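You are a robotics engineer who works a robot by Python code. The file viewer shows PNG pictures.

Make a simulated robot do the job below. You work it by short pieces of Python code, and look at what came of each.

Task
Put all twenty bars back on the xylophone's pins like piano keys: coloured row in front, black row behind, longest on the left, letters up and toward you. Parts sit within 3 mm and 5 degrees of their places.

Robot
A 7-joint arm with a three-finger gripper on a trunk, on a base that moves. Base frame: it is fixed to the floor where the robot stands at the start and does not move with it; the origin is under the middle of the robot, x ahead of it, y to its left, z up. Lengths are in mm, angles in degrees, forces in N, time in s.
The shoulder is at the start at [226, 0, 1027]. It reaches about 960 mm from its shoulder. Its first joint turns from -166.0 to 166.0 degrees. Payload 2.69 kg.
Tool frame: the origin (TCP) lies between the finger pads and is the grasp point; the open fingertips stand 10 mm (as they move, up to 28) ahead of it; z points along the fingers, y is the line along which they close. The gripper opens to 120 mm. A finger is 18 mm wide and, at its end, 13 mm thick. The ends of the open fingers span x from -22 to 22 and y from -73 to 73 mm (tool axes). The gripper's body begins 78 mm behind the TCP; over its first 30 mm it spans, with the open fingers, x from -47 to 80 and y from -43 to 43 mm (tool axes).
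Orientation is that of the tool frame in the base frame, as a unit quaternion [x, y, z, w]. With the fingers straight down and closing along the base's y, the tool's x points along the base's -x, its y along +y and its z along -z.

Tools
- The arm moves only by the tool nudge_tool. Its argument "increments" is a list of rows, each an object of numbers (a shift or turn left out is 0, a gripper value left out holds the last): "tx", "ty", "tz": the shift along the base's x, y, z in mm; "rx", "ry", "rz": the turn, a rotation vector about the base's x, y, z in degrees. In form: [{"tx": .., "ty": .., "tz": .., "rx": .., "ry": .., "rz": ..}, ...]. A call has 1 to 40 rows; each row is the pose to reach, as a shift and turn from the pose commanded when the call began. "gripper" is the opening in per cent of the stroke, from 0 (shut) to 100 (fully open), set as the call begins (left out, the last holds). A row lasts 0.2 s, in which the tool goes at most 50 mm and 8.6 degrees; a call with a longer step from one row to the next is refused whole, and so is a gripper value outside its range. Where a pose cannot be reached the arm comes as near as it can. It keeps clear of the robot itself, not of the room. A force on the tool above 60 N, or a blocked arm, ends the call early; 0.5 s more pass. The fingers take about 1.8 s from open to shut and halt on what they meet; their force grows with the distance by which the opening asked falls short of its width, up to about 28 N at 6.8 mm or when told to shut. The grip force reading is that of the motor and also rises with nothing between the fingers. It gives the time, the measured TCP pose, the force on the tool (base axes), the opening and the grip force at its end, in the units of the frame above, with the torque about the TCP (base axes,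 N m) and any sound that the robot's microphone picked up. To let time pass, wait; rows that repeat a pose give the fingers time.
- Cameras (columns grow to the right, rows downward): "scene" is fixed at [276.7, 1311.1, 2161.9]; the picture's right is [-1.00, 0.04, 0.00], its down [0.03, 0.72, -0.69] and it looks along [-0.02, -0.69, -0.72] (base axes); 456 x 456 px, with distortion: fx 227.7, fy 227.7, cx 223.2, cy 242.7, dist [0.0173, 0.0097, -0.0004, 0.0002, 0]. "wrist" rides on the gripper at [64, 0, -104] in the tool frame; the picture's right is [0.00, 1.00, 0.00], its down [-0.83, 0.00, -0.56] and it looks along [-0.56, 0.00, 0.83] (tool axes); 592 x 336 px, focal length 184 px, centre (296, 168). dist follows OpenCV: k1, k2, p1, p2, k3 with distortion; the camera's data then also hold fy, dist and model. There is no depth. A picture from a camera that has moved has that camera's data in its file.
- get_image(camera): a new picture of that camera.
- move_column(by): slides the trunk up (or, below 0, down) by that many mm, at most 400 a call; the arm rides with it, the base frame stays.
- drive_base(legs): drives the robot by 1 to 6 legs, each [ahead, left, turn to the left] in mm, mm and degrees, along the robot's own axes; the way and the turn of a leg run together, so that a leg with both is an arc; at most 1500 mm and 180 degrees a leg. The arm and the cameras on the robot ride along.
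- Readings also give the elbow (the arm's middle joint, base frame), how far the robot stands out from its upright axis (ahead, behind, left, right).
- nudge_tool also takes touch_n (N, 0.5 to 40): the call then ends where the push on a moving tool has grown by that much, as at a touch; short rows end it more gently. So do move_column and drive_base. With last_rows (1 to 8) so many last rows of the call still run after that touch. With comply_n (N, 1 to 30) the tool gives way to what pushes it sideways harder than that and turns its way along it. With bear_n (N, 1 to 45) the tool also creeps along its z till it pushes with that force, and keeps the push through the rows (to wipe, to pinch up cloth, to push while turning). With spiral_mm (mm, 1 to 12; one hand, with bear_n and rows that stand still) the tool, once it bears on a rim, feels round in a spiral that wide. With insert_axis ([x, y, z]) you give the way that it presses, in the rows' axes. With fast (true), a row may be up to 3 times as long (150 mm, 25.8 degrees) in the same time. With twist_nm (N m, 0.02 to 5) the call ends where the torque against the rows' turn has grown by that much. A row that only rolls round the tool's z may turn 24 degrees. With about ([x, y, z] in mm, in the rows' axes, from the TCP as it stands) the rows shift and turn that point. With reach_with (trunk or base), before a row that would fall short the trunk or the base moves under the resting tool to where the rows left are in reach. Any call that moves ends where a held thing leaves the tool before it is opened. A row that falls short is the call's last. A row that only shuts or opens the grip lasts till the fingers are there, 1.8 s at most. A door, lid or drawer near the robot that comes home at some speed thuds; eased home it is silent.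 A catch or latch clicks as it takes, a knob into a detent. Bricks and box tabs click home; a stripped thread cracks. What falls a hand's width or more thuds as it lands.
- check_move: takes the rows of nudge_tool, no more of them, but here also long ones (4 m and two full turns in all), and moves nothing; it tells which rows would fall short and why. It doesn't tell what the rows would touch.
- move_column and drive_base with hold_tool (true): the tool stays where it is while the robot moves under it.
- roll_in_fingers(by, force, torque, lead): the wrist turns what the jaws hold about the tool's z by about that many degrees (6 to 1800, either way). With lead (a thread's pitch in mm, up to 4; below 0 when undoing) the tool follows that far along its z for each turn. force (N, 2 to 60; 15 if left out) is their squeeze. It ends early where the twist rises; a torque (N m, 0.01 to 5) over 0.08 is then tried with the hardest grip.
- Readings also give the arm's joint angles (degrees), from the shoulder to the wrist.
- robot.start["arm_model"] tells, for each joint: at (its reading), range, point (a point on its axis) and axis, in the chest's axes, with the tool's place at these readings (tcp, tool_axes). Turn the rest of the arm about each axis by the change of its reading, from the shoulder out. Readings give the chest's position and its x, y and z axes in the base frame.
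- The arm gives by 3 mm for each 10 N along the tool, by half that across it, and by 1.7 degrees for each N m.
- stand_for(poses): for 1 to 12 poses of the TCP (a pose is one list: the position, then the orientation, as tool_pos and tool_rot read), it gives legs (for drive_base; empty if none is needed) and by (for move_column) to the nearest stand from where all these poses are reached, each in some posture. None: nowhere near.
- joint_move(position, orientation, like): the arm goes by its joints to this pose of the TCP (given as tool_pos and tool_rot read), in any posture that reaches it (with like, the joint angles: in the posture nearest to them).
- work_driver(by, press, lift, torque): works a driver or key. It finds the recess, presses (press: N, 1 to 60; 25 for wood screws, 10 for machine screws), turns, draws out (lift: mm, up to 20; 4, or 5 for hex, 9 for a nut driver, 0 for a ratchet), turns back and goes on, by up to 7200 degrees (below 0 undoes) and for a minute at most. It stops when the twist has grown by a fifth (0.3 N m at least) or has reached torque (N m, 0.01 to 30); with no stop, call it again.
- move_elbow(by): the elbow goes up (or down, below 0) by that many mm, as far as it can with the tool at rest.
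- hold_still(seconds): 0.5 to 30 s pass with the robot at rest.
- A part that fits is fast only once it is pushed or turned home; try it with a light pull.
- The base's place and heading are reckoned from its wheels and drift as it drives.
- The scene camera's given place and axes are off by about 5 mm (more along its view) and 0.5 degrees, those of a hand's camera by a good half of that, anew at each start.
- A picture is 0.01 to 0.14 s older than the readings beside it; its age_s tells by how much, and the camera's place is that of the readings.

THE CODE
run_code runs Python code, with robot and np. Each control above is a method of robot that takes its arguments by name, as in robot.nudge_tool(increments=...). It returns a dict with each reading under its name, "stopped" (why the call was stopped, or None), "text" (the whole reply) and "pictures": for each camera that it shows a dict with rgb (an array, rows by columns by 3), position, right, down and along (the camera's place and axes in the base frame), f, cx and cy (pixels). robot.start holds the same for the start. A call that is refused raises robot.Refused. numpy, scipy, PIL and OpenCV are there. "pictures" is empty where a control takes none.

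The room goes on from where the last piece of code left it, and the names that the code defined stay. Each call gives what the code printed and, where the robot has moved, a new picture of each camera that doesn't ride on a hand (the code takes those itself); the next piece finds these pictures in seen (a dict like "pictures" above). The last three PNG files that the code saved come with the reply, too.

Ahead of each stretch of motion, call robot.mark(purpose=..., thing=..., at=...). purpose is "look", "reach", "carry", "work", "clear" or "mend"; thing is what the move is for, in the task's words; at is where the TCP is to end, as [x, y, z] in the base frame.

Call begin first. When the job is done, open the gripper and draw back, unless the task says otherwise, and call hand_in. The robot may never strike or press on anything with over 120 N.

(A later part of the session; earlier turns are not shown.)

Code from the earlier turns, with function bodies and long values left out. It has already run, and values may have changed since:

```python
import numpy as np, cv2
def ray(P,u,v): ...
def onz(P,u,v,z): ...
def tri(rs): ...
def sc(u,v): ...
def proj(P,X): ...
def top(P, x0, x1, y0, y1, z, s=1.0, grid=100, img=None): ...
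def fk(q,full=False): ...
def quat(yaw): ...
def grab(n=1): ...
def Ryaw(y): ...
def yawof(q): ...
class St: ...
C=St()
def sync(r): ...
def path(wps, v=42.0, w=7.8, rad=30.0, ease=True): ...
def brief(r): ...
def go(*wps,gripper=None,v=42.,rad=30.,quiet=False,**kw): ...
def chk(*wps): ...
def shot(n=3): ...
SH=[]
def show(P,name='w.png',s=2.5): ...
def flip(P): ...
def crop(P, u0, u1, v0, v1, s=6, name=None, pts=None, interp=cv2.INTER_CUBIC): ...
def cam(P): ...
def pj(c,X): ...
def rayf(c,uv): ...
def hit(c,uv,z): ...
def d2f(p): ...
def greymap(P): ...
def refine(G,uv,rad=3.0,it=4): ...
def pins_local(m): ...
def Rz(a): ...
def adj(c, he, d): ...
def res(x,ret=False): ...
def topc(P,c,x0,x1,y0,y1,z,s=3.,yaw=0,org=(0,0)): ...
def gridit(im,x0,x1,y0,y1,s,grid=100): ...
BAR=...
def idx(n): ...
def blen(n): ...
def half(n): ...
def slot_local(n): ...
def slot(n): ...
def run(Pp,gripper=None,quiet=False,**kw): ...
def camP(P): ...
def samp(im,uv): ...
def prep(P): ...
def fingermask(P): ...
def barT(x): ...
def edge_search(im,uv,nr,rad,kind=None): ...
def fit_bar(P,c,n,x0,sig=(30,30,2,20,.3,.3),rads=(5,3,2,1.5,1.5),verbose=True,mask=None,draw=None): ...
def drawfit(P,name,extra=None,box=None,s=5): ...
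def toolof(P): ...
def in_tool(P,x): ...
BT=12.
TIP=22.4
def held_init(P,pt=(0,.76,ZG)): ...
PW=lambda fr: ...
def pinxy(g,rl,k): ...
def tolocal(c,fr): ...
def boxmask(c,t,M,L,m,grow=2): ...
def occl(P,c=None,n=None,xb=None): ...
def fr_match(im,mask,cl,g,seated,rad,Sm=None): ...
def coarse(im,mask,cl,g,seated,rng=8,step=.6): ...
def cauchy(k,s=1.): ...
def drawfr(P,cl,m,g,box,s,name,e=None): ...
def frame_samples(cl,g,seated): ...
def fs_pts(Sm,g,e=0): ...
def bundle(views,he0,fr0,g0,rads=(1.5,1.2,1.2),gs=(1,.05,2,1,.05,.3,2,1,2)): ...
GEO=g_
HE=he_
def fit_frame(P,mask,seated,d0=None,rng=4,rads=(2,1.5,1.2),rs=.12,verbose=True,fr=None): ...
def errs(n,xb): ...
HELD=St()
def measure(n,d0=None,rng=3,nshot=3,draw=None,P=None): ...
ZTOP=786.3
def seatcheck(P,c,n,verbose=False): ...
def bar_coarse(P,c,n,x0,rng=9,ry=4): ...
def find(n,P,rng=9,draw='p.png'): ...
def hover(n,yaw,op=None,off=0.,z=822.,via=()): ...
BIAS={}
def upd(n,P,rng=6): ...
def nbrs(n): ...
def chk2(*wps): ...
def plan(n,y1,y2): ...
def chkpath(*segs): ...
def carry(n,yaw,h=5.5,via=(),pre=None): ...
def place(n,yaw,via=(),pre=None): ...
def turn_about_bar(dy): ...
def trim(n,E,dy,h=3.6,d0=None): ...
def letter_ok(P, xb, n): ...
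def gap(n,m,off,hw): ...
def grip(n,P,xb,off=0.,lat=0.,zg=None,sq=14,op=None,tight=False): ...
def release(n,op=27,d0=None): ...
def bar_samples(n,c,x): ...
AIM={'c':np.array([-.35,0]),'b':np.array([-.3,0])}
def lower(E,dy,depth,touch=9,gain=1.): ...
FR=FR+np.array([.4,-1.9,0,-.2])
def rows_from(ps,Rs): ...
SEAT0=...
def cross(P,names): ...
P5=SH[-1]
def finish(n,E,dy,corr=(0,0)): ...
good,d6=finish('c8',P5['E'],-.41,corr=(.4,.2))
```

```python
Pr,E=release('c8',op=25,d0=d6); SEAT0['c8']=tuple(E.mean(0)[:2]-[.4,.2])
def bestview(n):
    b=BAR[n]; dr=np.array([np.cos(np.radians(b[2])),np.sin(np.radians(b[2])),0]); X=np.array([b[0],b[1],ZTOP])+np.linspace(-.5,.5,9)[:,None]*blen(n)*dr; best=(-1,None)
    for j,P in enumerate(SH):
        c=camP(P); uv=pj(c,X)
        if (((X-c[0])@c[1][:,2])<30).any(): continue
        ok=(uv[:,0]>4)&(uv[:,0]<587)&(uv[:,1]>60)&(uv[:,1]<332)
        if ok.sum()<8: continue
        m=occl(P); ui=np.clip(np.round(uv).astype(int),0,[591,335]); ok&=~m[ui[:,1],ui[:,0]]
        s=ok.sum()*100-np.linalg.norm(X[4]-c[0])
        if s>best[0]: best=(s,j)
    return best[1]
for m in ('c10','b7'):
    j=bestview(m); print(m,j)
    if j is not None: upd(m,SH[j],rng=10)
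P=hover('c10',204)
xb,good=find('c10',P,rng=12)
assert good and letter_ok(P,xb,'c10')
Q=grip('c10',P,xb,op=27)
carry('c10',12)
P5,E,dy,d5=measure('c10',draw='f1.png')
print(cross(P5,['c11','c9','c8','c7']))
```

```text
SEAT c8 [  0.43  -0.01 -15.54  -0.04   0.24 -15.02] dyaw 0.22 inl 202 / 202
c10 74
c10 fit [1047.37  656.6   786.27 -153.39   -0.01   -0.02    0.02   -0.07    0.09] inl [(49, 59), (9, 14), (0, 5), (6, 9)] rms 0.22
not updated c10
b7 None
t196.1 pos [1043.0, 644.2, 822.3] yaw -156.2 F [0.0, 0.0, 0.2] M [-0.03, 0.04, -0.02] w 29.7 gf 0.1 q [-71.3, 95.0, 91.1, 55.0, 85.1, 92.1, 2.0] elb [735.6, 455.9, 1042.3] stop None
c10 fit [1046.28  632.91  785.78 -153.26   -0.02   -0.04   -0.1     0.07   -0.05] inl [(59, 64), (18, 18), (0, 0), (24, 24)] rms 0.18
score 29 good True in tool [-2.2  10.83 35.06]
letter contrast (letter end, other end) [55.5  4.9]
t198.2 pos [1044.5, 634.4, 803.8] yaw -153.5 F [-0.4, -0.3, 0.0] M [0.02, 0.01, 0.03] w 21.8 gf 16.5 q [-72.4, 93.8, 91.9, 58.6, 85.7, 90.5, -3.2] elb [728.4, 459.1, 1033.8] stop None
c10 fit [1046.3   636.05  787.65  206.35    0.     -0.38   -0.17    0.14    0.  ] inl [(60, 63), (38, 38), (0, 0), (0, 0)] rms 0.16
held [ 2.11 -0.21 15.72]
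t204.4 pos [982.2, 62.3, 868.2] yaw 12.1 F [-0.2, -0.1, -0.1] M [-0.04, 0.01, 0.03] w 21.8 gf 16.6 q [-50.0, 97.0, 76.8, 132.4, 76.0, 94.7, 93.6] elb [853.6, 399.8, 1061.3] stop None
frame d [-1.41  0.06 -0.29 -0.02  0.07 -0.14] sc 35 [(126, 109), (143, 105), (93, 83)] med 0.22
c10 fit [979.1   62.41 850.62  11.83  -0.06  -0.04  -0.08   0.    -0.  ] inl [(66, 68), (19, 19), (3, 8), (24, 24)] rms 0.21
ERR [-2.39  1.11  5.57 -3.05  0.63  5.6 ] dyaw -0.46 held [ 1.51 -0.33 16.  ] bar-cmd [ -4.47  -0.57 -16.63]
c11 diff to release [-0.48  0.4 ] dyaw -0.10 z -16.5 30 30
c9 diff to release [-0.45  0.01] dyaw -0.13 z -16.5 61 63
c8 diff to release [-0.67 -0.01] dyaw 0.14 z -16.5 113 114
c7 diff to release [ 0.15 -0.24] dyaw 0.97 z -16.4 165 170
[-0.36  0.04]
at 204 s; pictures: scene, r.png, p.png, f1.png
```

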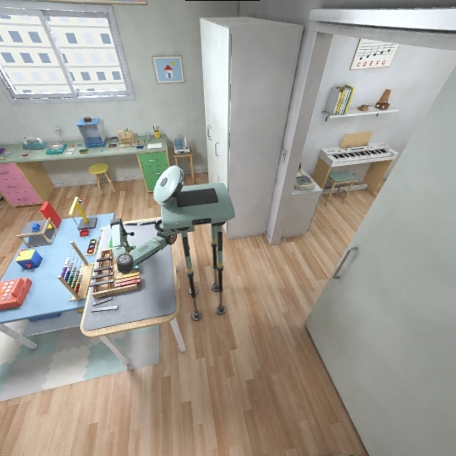

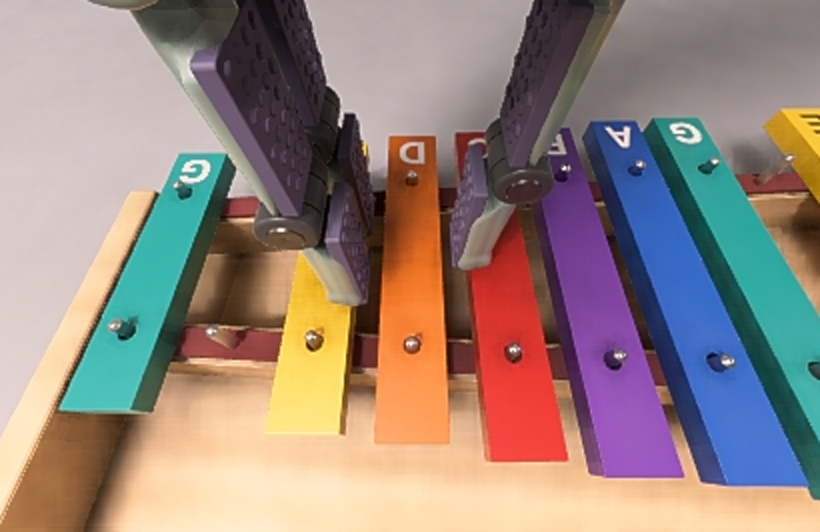

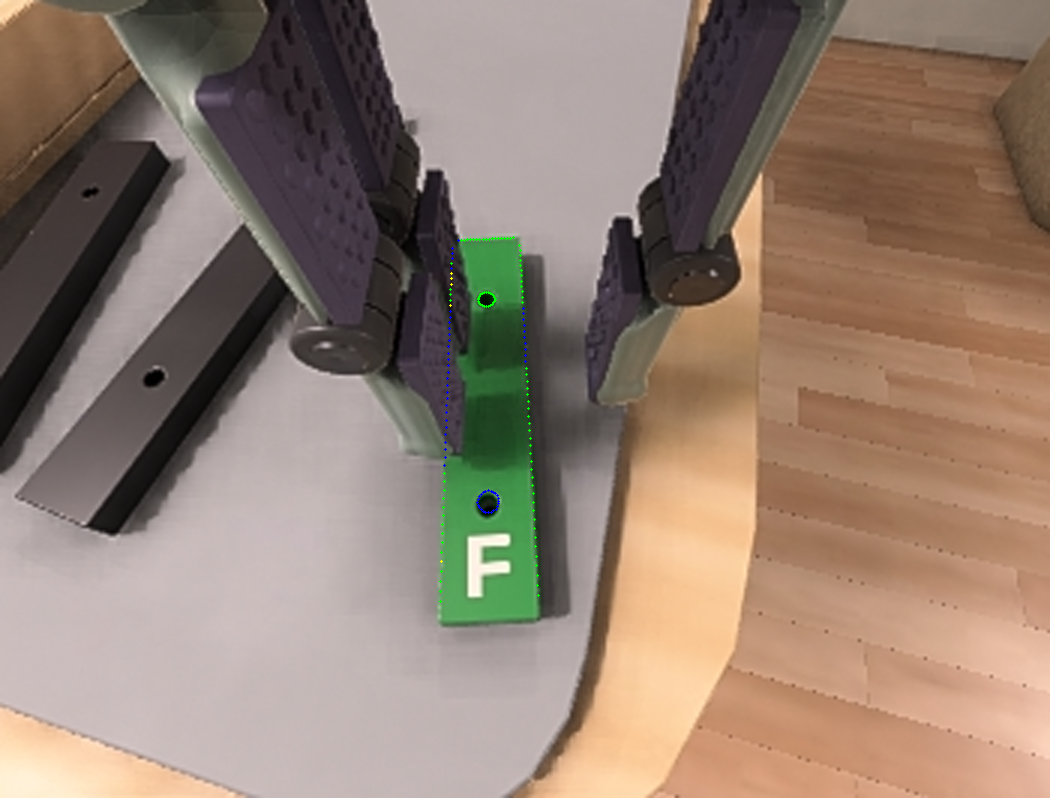

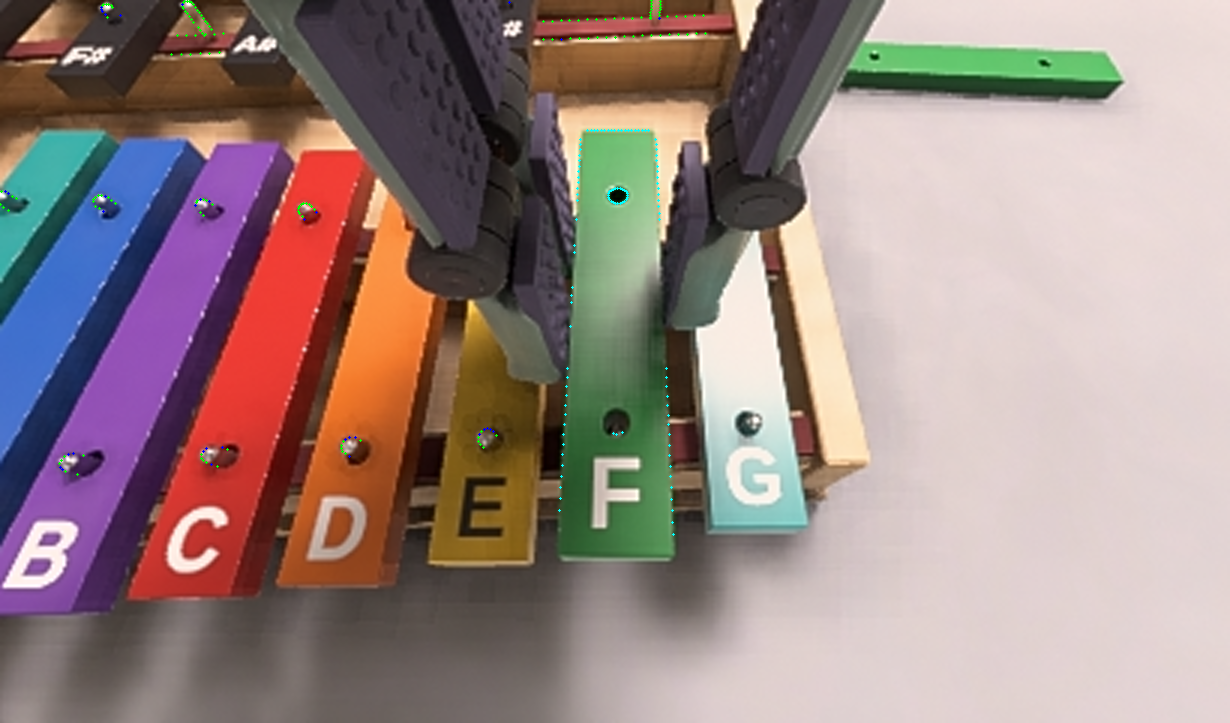

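```python
def gmask(P):
    m=np.zeros((336,592),np.uint8); m[:58]=1; s=(P['w']-22)/16.3
    for u,v,rr in ((241-18*s,184,19),(252-16*s,160,17),(254-14*s,125,15),(343+17*s,160,17),(335+15*s,140,14)): cv2.circle(m,(int(u),int(v)),rr,1,-1)
    cv2.fillConvexPoly(m,np.array([(150,70),(215,50),(270-14*s,115),(282-14*s,222),(258-14*s,224),(224-16*s,178)],np.int32),1)
    cv2.fillConvexPoly(m,np.array([(262-14*s,124),(277-12*s,124),(283-12*s,190),(283-14*s,224),(258-14*s,224)],np.int32),1)
    cv2.fillConvexPoly(m,np.array([(352,55),(405+4*s,58),(345+16*s,172),(332+14*s,206),(309+12*s,207),(312+14*s,140)],np.int32),1)
    return m>0
def fingermask(P):
    if P['w']<45: return gmask(P)
    return np.zeros((336,592),bool)
P5,E,dy,d5=measure('c10',draw='f1.png',P=P5)
cr=cross(P5,['c11','c9','c8','c7','c6']); print(cr)
good,d6=finish('c10',E,dy,corr=cr*.5); print(good)
```

```text
frame d [-1.4   0.07 -0.29 -0.03  0.07 -0.14] sc 33 [(145, 119), (158, 119), (97, 85)] med 0.24
c10 fit [979.06  62.44 850.78  11.82  -0.07   0.06  -0.05  -0.     0.07] inl [(61, 63), (19, 19), (20, 24), (24, 24)] rms 0.22
ERR [-2.44  1.15  5.78 -3.1   0.66  5.71] dyaw -0.48 held [ 1.56 -0.3  15.85] bar-cmd [ -4.5   -0.54 -16.48]
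c11 diff to release [-0.06  0.28] dyaw -0.07 z -16.6 56 59
c9 diff to release [-0.43  0.02] dyaw -0.13 z -16.5 61 63
c8 diff to release [-0.65 -0.  ] dyaw 0.14 z -16.5 113 114
c7 diff to release [ 0.17 -0.24] dyaw 1.00 z -16.4 184 189
c6 diff to release [ 0.28 -0.24] dyaw 0.11 z -16.5 203 208
[-0.14 -0.04]
frame d [-1.83 -1.73  1.49 -0.04  0.05  0.04] sc 31 [(144, 114), (155, 118), (97, 90)] med 0.24
c10 fit [982.09  61.3  849.84  12.48  -0.07   0.12  -0.07  -0.02   0.15] inl [(61, 63), (19, 19), (15, 20), (24, 24)] rms 0.22
ERR [ 0.26 -0.95  4.87 -0.4  -0.76  4.74] dyaw 0.18 held [ 1.83 -0.17 15.35] bar-cmd [ -3.59  -1.35 -15.27]
t206.4 pos [986.4, 61.3, 852.5] yaw 12.6 F [-0.4, -0.7, -0.8] M [0.02, 0.03, 0.04] w 21.8 gf 16.3 q [-49.8, 96.0, 79.3, 132.5, 78.4, 93.6, 93.2] elb [856.8, 401.1, 1056.5] stop None
frame d [-0.77 -0.46  0.16 -0.01  0.05 -0.02] sc 34 [(136, 117), (123, 98), (105, 90)] med 0.19
c10 fit [982.62  61.91 834.65  12.5   -0.03   0.02  -0.04  -0.02   0.32] inl [(62, 65), (19, 19), (13, 15), (24, 24)] rms 0.20
ERR [  0.93  -0.47 -10.37   0.27  -0.25 -10.4 ] dyaw 0.21 held [ 1.49 -0.16 15.97] bar-cmd [ -2.7   -1.25 -16.7 ]
True
at 206 s; pictures: scene, f1.png
```

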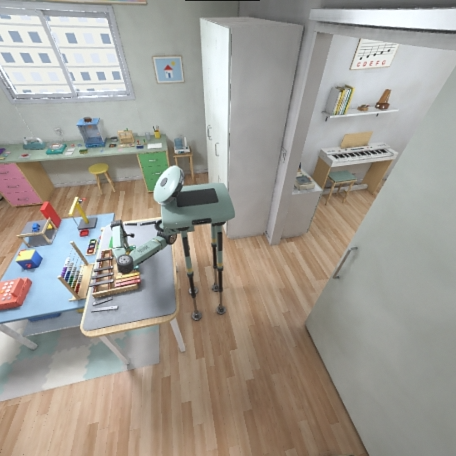

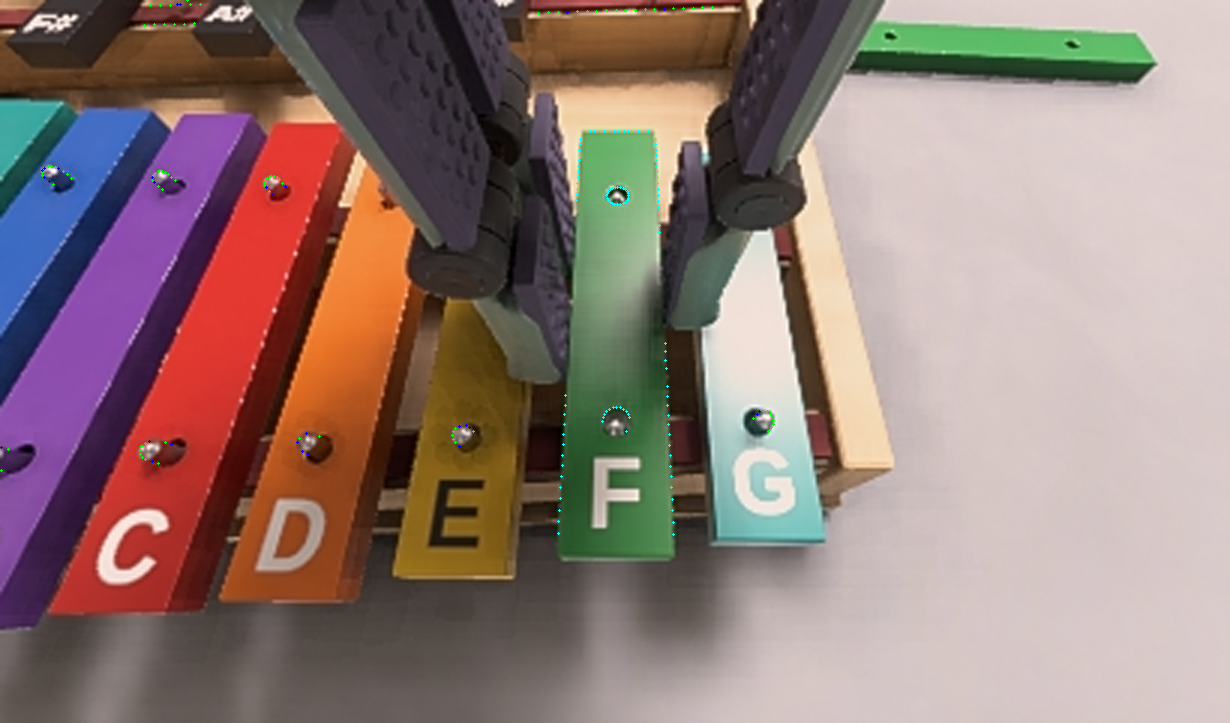

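```python
Pr,E=release('c10',op=25,d0=d6); SEAT0['c10']=tuple(E.mean(0)[:2])
BAR['b7']=(1070,-303,177)
P=hover('b7',-3)
xb,good=find('b7',P,rng=12)
assert good and letter_ok(P,xb,'b7')
Q=grip('b7',P,xb,op=27)
good,d6=place('b7',192); print(good)
```

```text
SEAT c10 [  0.96   0.28 -16.66   0.3   -0.36 -16.67] dyaw -0.61 inl 159 / 162
t210.3 pos [1072.6, -305.1, 822.0] yaw -3.2 F [-0.2, -1.0, 0.0] M [0.01, 0.0, -0.02] w 29.6 gf 0.1 q [13.4, 97.0, 91.6, 79.9, 83.1, 89.7, 99.4] elb [994.3, 48.8, 1052.9] stop None
b7 fit [1067.02 -304.85  787.48  177.23   -0.      0.11   -0.21    0.08    0.23] inl [(93, 100), (38, 38), (24, 24), (22, 24)] rms 0.27
score 31 good True in tool [ 2.97 -1.76 34.52]
letter contrast (letter end, other end) [38.6  1.7]
t212.4 pos [1069.1, -305.1, 804.0] yaw -3.2 F [0.0, -0.5, -0.8] M [0.01, -0.02, 0.03] w 22.3 gf 16.9 q [13.3, 95.7, 92.6, 80.7, 84.2, 88.4, 98.7] elb [998.1, 47.0, 1048.1] stop None
b7 fit [1067.08 -305.1   785.64   -3.14    0.01   -0.98   -0.01   -0.34    0.25] inl [(56, 61), (38, 38), (22, 24), (24, 24)] rms 0.21
held [-0.08 -0.11 17.8 ]
t218.7 pos [1156.9, 83.3, 870.8] yaw -168.2 F [-0.3, -0.5, -0.6] M [0.0, 0.01, 0.01] w 22.3 gf 16.2 q [-37.8, 108.0, 91.5, 97.9, 72.1, 86.2, -61.6] elb [901.1, 334.1, 1125.0] stop None
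frame d [-0.01  0.06 -0.89 -0.06  0.06 -0.1 ] sc 32 [(124, 109), (137, 94), (122, 113)] med 0.24
b7 fit [1159.16   84.03  853.85  191.69    0.     -0.17   -0.2    -0.23    0.23] inl [(66, 67), (38, 38), (20, 23), (14, 24)] rms 0.23
ERR [ 1.7  -0.03  8.9   1.29 -0.63  8.72] dyaw -0.60 held [ 0.86 -0.14 16.06] bar-cmd [  3.06   0.06 -15.66]
frame d [ 0.51 -0.25 -0.48 -0.04  0.02 -0.23] sc 34 [(125, 113), (142, 97), (125, 118)] med 0.22
b7 fit [1157.02   83.53  848.41  192.2    -0.01    0.32   -0.25   -0.2    -0.03] inl [(65, 67), (38, 38), (14, 17), (24, 24)] rms 0.20
ERR [-0.39 -0.32  3.22 -0.8  -0.41  3.53] dyaw -0.10 held [ 0.8  -0.34 15.74] bar-cmd [  2.47  -0.39 -15.88]
t220.6 pos [1157.2, 83.8, 847.7] yaw -167.3 F [3.0, 0.7, 2.8] M [0.02, 0.02, 0.02] w 22.3 gf 16.6 q [-38.0, 106.5, 93.5, 99.3, 74.2, 83.9, -63.3] elb [901.0, 341.1, 1110.1] stop None
frame d [ 0.02  0.21  0.3   0.02 -0.03 -0.07] sc 34 [(120, 106), (121, 94), (106, 101)] med 0.23
b7 fit [1157.41   84.27  828.84  192.58    0.04   -0.18   -0.17   -0.09    0.18] inl [(61, 62), (38, 38), (17, 20), (13, 24)] rms 0.25
ERR [  0.04   0.13 -16.11  -0.37   0.41 -16.29] dyaw 0.29 held [ 0.87 -0.26 16.63] bar-cmd [  2.71   0.06 -15.48]
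True
at 221 s; pictures: scene, r.png, p.png, f1.png
```

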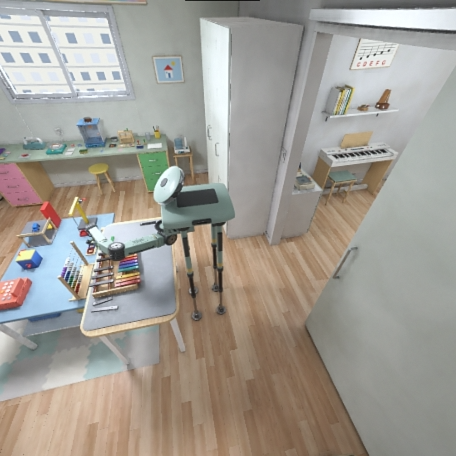

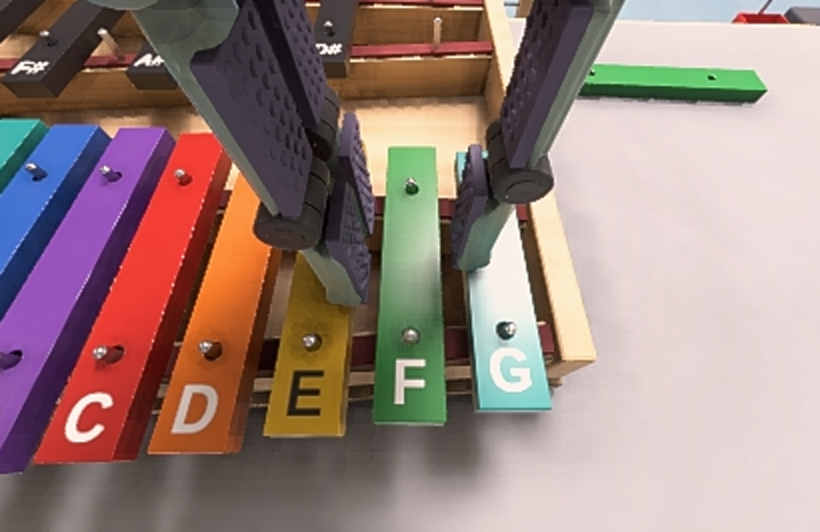

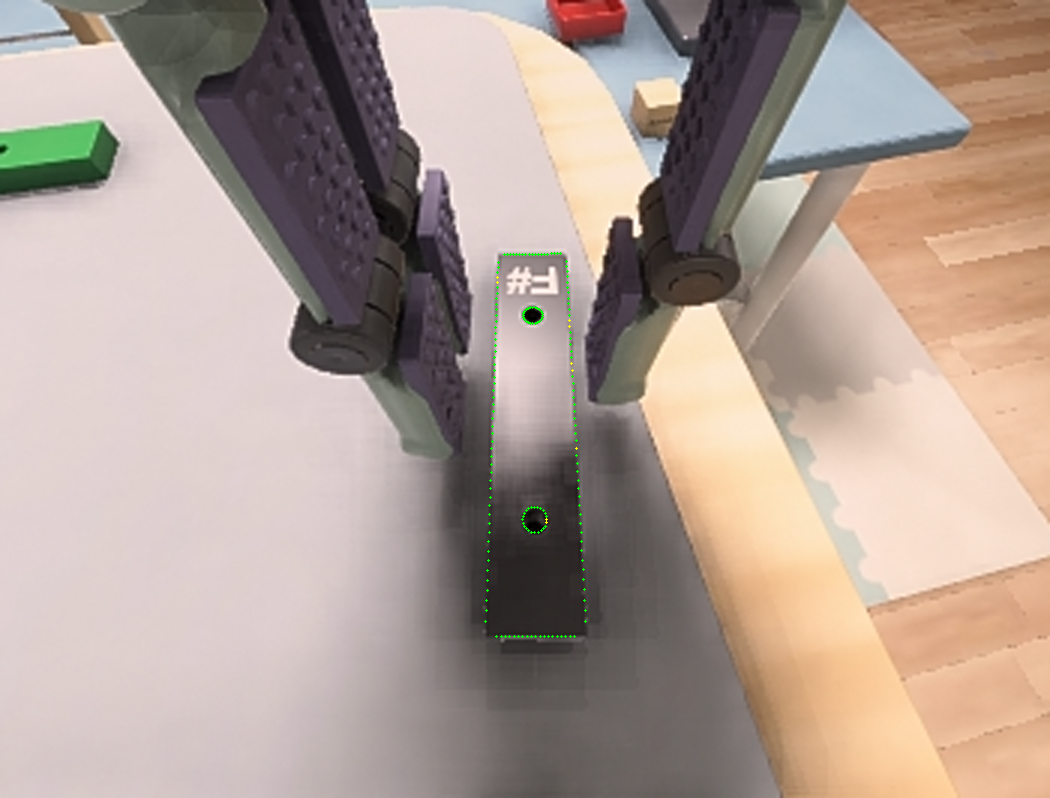

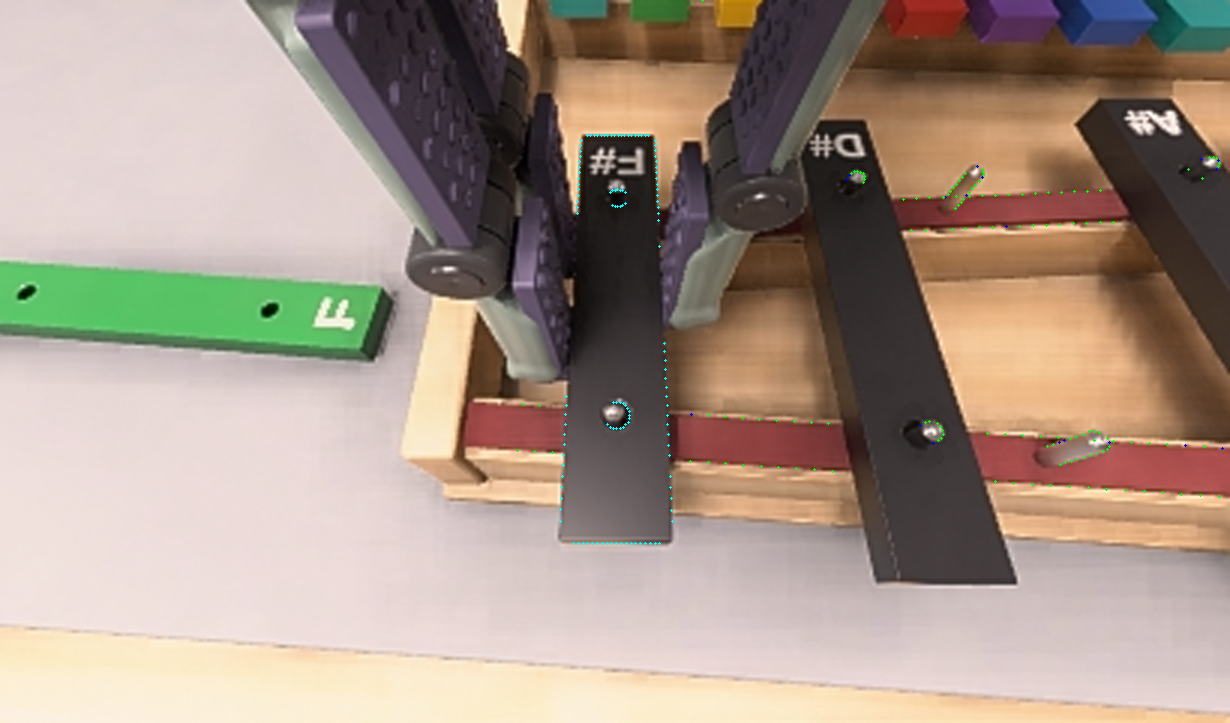

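```python
upd('c3',SH[-1])
Pr,E=release('b7',op=25,d0=d6); SEAT0['b7']=tuple(E.mean(0)[:2])
print(gap('b5','b0',0,25))
P=hover('b5',201)
xb,good=find('b5',P)
assert good and letter_ok(P,xb,'b5')
Q=grip('b5',P,xb)
AIM['b']=np.array([-.4,0]); BIAS[0]=np.array([.6,0,1.2])
good,d6=place('b5',12); print(good)
```

```text
c3 fit [1173.25  -70.57  786.12  -81.61   -0.      0.07   -0.02   -0.05   -0.05] inl [(73, 73), (38, 38), (24, 24), (24, 24)] rms 0.12
SEAT b7 [  0.04   0.11 -16.32  -0.37   0.51 -16.63] dyaw 0.40 inl 163 / 174
-45.80660215337053
t224.9 pos [1067.1, 484.4, 822.4] yaw -159.9 F [0.3, -0.1, 0.6] M [0.0, 0.0, -0.02] w 29.4 gf 0.0 q [-75.9, 101.0, 94.6, 87.5, 78.7, 86.0, -21.6] elb [708.6, 457.5, 1076.6] stop None
b5 fit [1066.39  485.14  786.64 -159.32   -0.01    0.14   -0.16    0.15   -0.03] inl [(113, 113), (38, 38), (23, 24), (24, 24)] rms 0.21
score 32 good True in tool [ 0.4   0.21 34.07]
letter contrast (letter end, other end) [73.1  0.8]
t226.9 pos [1067.5, 483.9, 803.9] yaw -159.6 F [-0.1, -0.6, -0.8] M [0.02, -0.02, -0.01] w 22.1 gf 16.2 q [-75.7, 99.8, 95.8, 87.9, 79.9, 84.6, -22.0] elb [706.2, 458.8, 1069.2] stop None
b5 fit [1066.74  485.75  786.78  200.24   -0.06    0.39   -0.19    0.23    0.04] inl [(76, 78), (38, 38), (24, 24), (20, 24)] rms 0.22
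held [-0.03 -0.12 16.62]
t233.0 pos [1137.9, 176.9, 869.8] yaw 12.1 F [-0.2, 0.4, 0.4] M [0.0, 0.02, -0.01] w 22.1 gf 16.2 q [-49.7, 96.8, 81.5, 102.0, 81.9, 96.8, 124.2] elb [851.3, 397.1, 1057.0] stop None
frame d [-0.51 -0.59  0.09  0.    0.01 -0.19] sc 33 [(72, 62), (87, 69), (110, 99)] med 0.25
b5 fit [1135.72  176.14  852.14   11.88   -0.04    0.72   -0.17    0.33    0.12] inl [(81, 84), (38, 38), (11, 23), (24, 24)] rms 0.22
ERR [-1.71 -1.11  7.53 -2.11 -1.6   6.68] dyaw -0.42 held [-0.28 -0.35 16.24] bar-cmd [ -1.71  -1.73 -16.22]
frame d [-0.75 -0.79 -0.18 -0.02  0.   -0.11] sc 34 [(74, 67), (88, 67), (107, 95)] med 0.22
b5 fit [1136.67  177.59  848.59   12.49    0.02    0.39   -0.15    0.15    0.28] inl [(83, 84), (38, 38), (21, 23), (24, 24)] rms 0.27
ERR [-0.4  -0.24  3.78 -0.8  -0.01  3.32] dyaw 0.20 held [-0.03 -0.29 16.24] bar-cmd [ -1.76  -1.68 -16.26]
t235.0 pos [1139.0, 178.2, 853.5] yaw 12.5 F [-1.3, 0.2, -0.6] M [-0.01, 0.06, 0.01] w 22.1 gf 15.9 q [-49.7, 95.6, 83.1, 102.2, 83.3, 95.6, 123.8] elb [854.9, 399.3, 1048.3] stop None
frame d [-0.92 -1.54 -0.72  0.    0.02 -0.07] sc 32 [(69, 61), (80, 62), (105, 92)] med 0.21
b5 fit [1137.29  177.57  835.     12.46   -0.08   -0.16   -0.16    0.17    0.5 ] inl [(80, 82), (35, 37), (23, 23), (18, 18)] rms 0.22
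ERR [  0.31  -0.4  -10.13  -0.08  -0.2   -9.94] dyaw 0.17 held [ 0.08 -0.18 16.45] bar-cmd [ -1.26  -1.81 -16.45]
True
at 235 s; pictures: scene, r.png, p.png, f1.png
```

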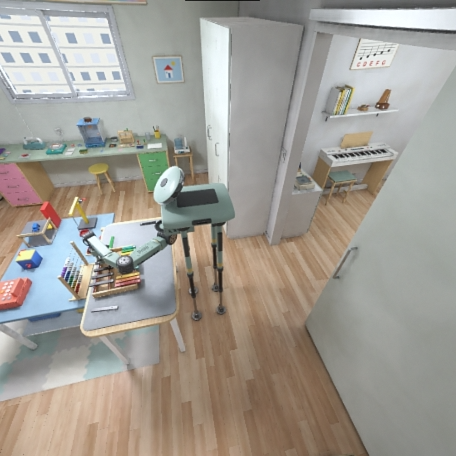

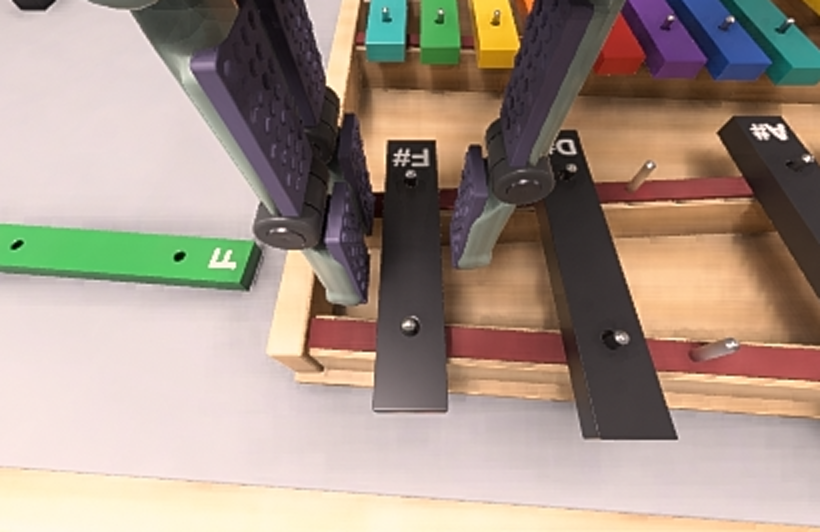

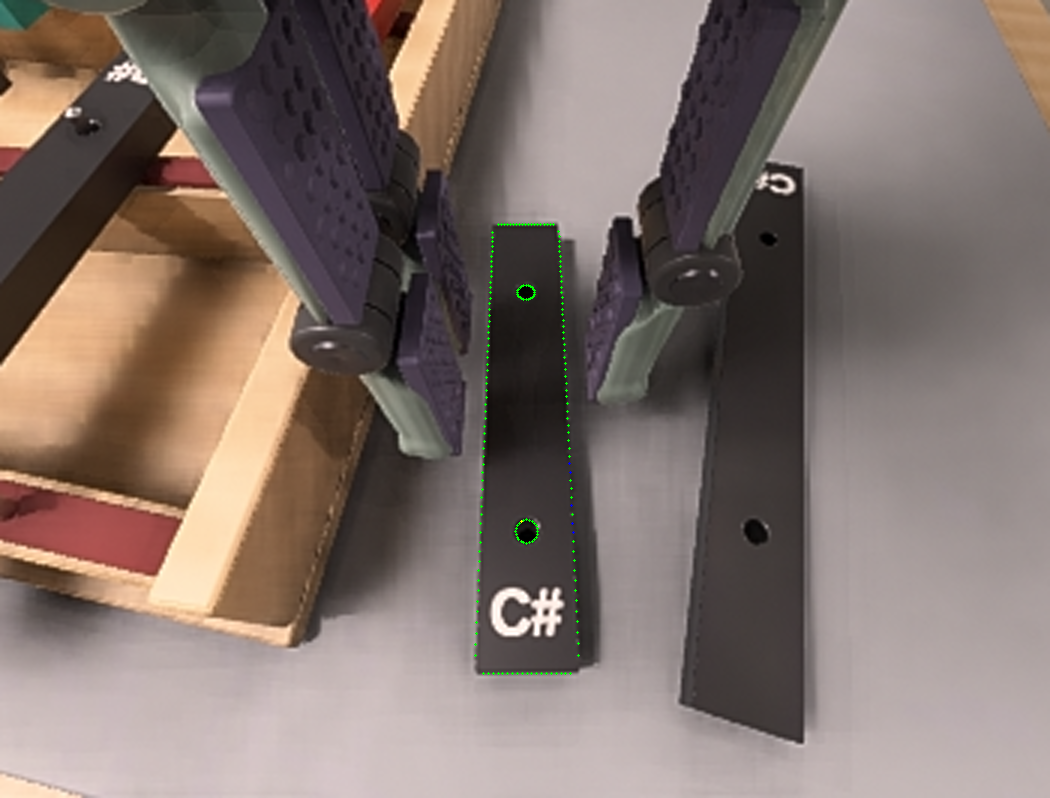

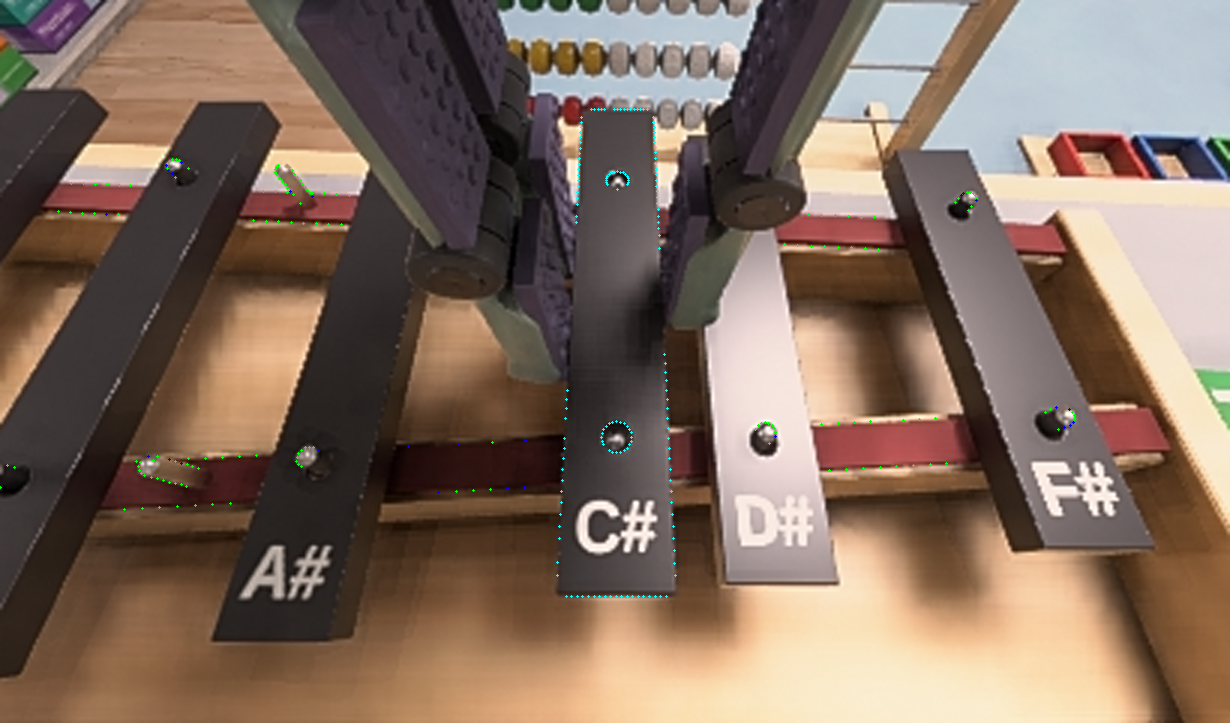

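```python
upd('b0',P)
Pr,E=release('b5',op=25,d0=d6); SEAT0['b5']=tuple(E.mean(0)[:2])
P=hover('b3',11.6)
xb,good=find('b3',P,rng=10)
assert good and letter_ok(P,xb,'b3')
Q=grip('b3',P,xb,op=27)
AIM['b']=np.array([.1,0]); BIAS[1]=np.array([-2.2,0,1.])
good,d6=place('b3',192); print(good)
```

```text
b0 fit [1033.43  543.57  785.91    4.86    0.02   -0.03   -0.12   -0.08    0.04] inl [(125, 126), (30, 30), (24, 24), (24, 24)] rms 0.17
SEAT b5 [  0.34  -0.65 -16.01  -0.05  -0.36 -16.31] dyaw 0.25 inl 194 / 196
t239.4 pos [915.0, -310.4, 821.3] yaw 11.4 F [0.5, 0.6, 0.2] M [0.01, -0.04, -0.03] w 29.8 gf 0.1 q [14.6, 101.6, 92.2, 103.2, 79.3, 85.5, 60.9] elb [992.4, 44.4, 1084.7] stop None
b3 fit [ 913.28 -311.73  785.32 -168.57    0.     -0.11   -0.17    0.16    0.23] inl [(135, 137), (28, 29), (24, 24), (24, 24)] rms 0.23
score 31 good True in tool [ 1.61 -2.8  34.48]
letter contrast (letter end, other end) [31.4  0.9]
t241.5 pos [914.3, -314.0, 803.9] yaw 11.0 F [-0.3, 0.5, 0.2] M [0.02, -0.04, 0.02] w 21.8 gf 16.2 q [15.3, 100.3, 93.8, 103.0, 80.8, 84.2, 61.1] elb [993.5, 39.2, 1075.3] stop None
b3 fit [ 912.9  -312.7   786.3    11.06    0.05    0.05   -0.11    0.04    0.28] inl [(87, 97), (38, 38), (23, 24), (24, 24)] rms 0.24
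held [ 0.4  -0.14 16.67]
t247.4 pos [1114.2, 271.4, 867.8] yaw -168.2 F [0.6, 0.0, 0.2] M [-0.01, 0.0, 0.01] w 21.8 gf 16.3 q [-61.8, 105.8, 88.9, 102.0, 74.3, 87.6, -42.5] elb [784.8, 425.0, 1109.5] stop None
frame d [ 0.75 -0.88 -0.35  0.14  0.02 -0.16] sc 32 [(131, 118), (172, 108), (128, 121)] med 0.27
b3 fit [1115.87  271.45  850.56  191.77    0.02    0.33   -0.12   -0.05    0.2 ] inl [(97, 99), (38, 38), (24, 24), (22, 24)] rms 0.25
ERR [-0.59  0.36  5.3  -0.98 -0.35  5.75] dyaw -0.52 held [ 0.84 -0.58 16.25] bar-cmd [  1.99   0.11 -17.65]
t248.9 pos [1115.5, 269.6, 853.1] yaw -167.6 F [0.9, 0.8, -0.4] M [0.07, -0.03, -0.01] w 21.8 gf 16.3 q [-61.4, 104.9, 90.4, 102.4, 75.4, 86.5, -43.4] elb [791.6, 429.8, 1101.2] stop None
frame d [ 0.96 -1.55  0.05  0.1   0.06 -0.17] sc 33 [(114, 86), (134, 107), (126, 119)] med 0.23
b3 fit [1116.51  270.91  835.69  192.28   -0.01   -0.12   -0.09    0.07    0.26] inl [(101, 102), (27, 38), (24, 24), (14, 15)] rms 0.25
ERR [-0.19 -0.65 -9.26 -0.56 -0.67 -9.42] dyaw -0.02 held [ 0.69 -0.57 16.45] bar-cmd [  2.01  -0.56 -17.14]
True
at 249 s; pictures: scene, r.png, p.png, f1.png
```

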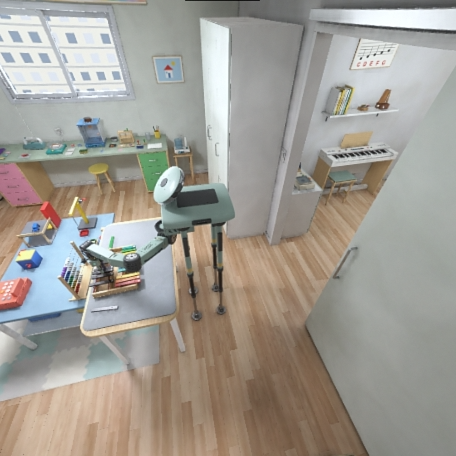

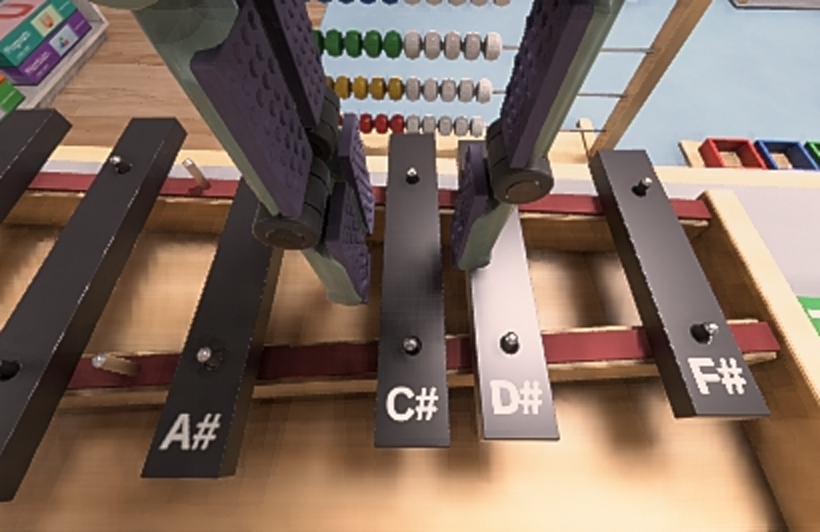

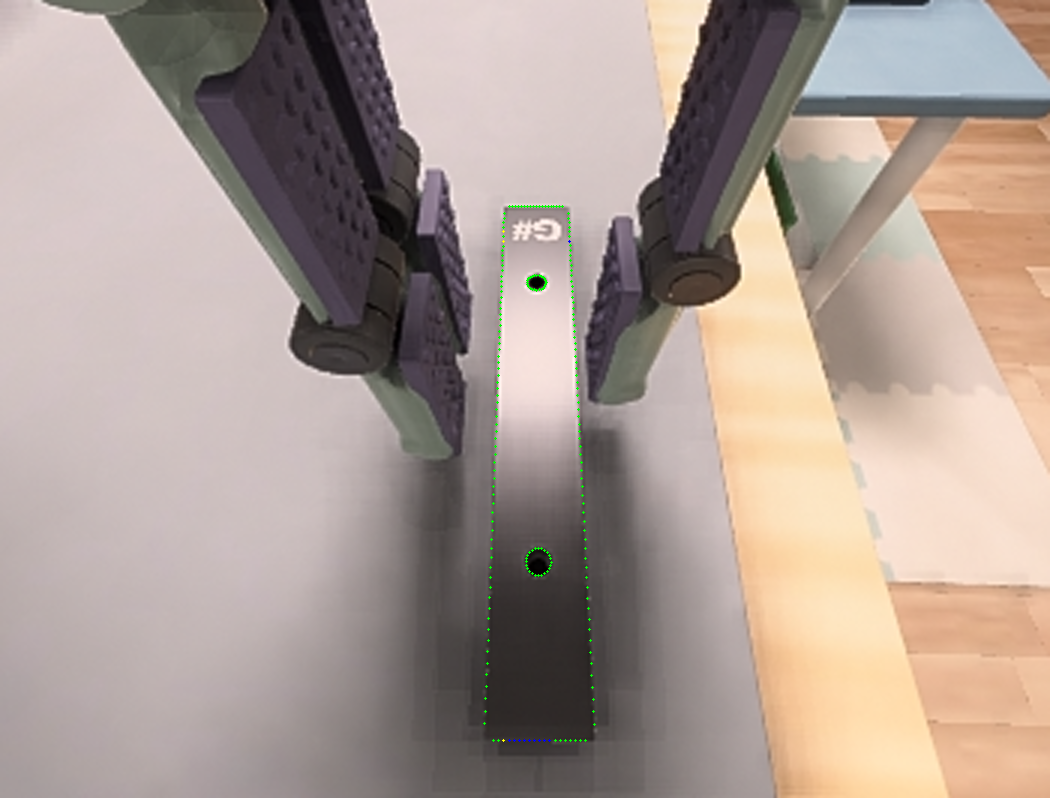

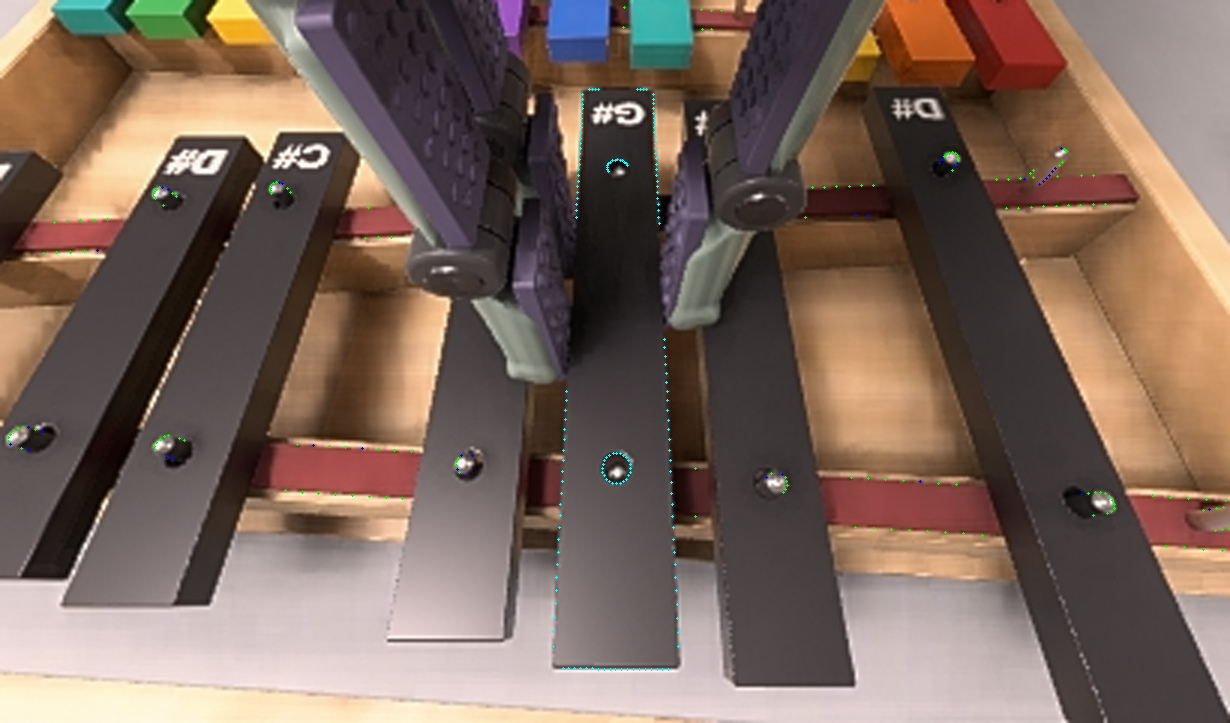

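```python
Pr,E=release('b3',op=25,d0=d6); SEAT0['b3']=tuple(E.mean(0)[:2])
P=hover('b0',185)
xb,good=find('b0',P)
assert good and letter_ok(P,xb,'b0')
Q=grip('b0',P,xb)
carry('b0',192)
P5,E,dy,d5=measure('b0',draw='f1.png')
print(cross(P5,['b1','b2','b3']))
```

```text
SEAT b3 [ -0.2    0.28 -16.83  -0.58  -0.05 -17.02] dyaw -0.24 inl 210 / 216
t251.8 pos [1034.5, 542.0, 821.8] yaw -175.5 F [-0.5, -0.4, -0.3] M [0.01, 0.01, -0.02] w 29.9 gf 0.0 q [-79.8, 98.7, 92.8, 82.6, 81.0, 88.6, 2.5] elb [683.4, 464.1, 1060.5] stop None
b0 fit [1034.15  544.66  787.      4.84    0.     -0.     -0.12   -0.03   -0.12] inl [(148, 148), (19, 19), (24, 24), (17, 24)] rms 0.19
score 35 good True in tool [-0.44 -0.64 34.8 ]
letter contrast (letter end, other end) [64.3  3. ]
t253.9 pos [1034.4, 544.1, 802.2] yaw -175.5 F [0.9, 0.1, 0.1] M [0.0, -0.08, 0.0] w 22.0 gf 16.2 q [-79.9, 97.4, 94.0, 83.1, 82.2, 87.1, 2.2] elb [681.1, 465.6, 1053.3] stop None
b0 fit [1033.29  544.71  785.39  184.6    -0.01    0.05   -0.08    0.07    0.09] inl [(106, 109), (19, 19), (24, 24), (22, 24)] rms 0.19
held [-0.03 -0.13 16.14]
t255.9 pos [1088.4, 396.1, 867.3] yaw -168.1 F [-0.7, 0.3, -0.1] M [0.0, 0.0, 0.02] w 22.0 gf 16.7 q [-71.9, 103.7, 89.1, 95.1, 76.3, 89.6, -25.7] elb [731.6, 449.5, 1097.4] stop None
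frame d [ 0.62 -1.15 -0.94  0.09 -0.04 -0.15] sc 31 [(86, 66), (126, 98), (47, 44)] med 0.25
b0 fit [1088.21  397.38  850.49  191.85    0.03    0.42   -0.1     0.03    0.19] inl [(118, 120), (19, 19), (24, 24), (22, 24)] rms 0.24
ERR [-0.8   1.3   5.12 -1.17  0.57  5.8 ] dyaw -0.45 held [ 0.24 -0.45 15.79] bar-cmd [  0.85   0.8  -17.17]
b1 diff to release [0.1 0.1] dyaw -0.15 z -16.6 89 93
b2 diff to release [0.2  0.08] dyaw -0.05 z -16.5 188 194
b3 diff to release [0.17 0.56] dyaw -0.09 z -16.5 214 221
[0.16 0.25]
at 256 s; pictures: scene, r.png, p.png, f1.png
```

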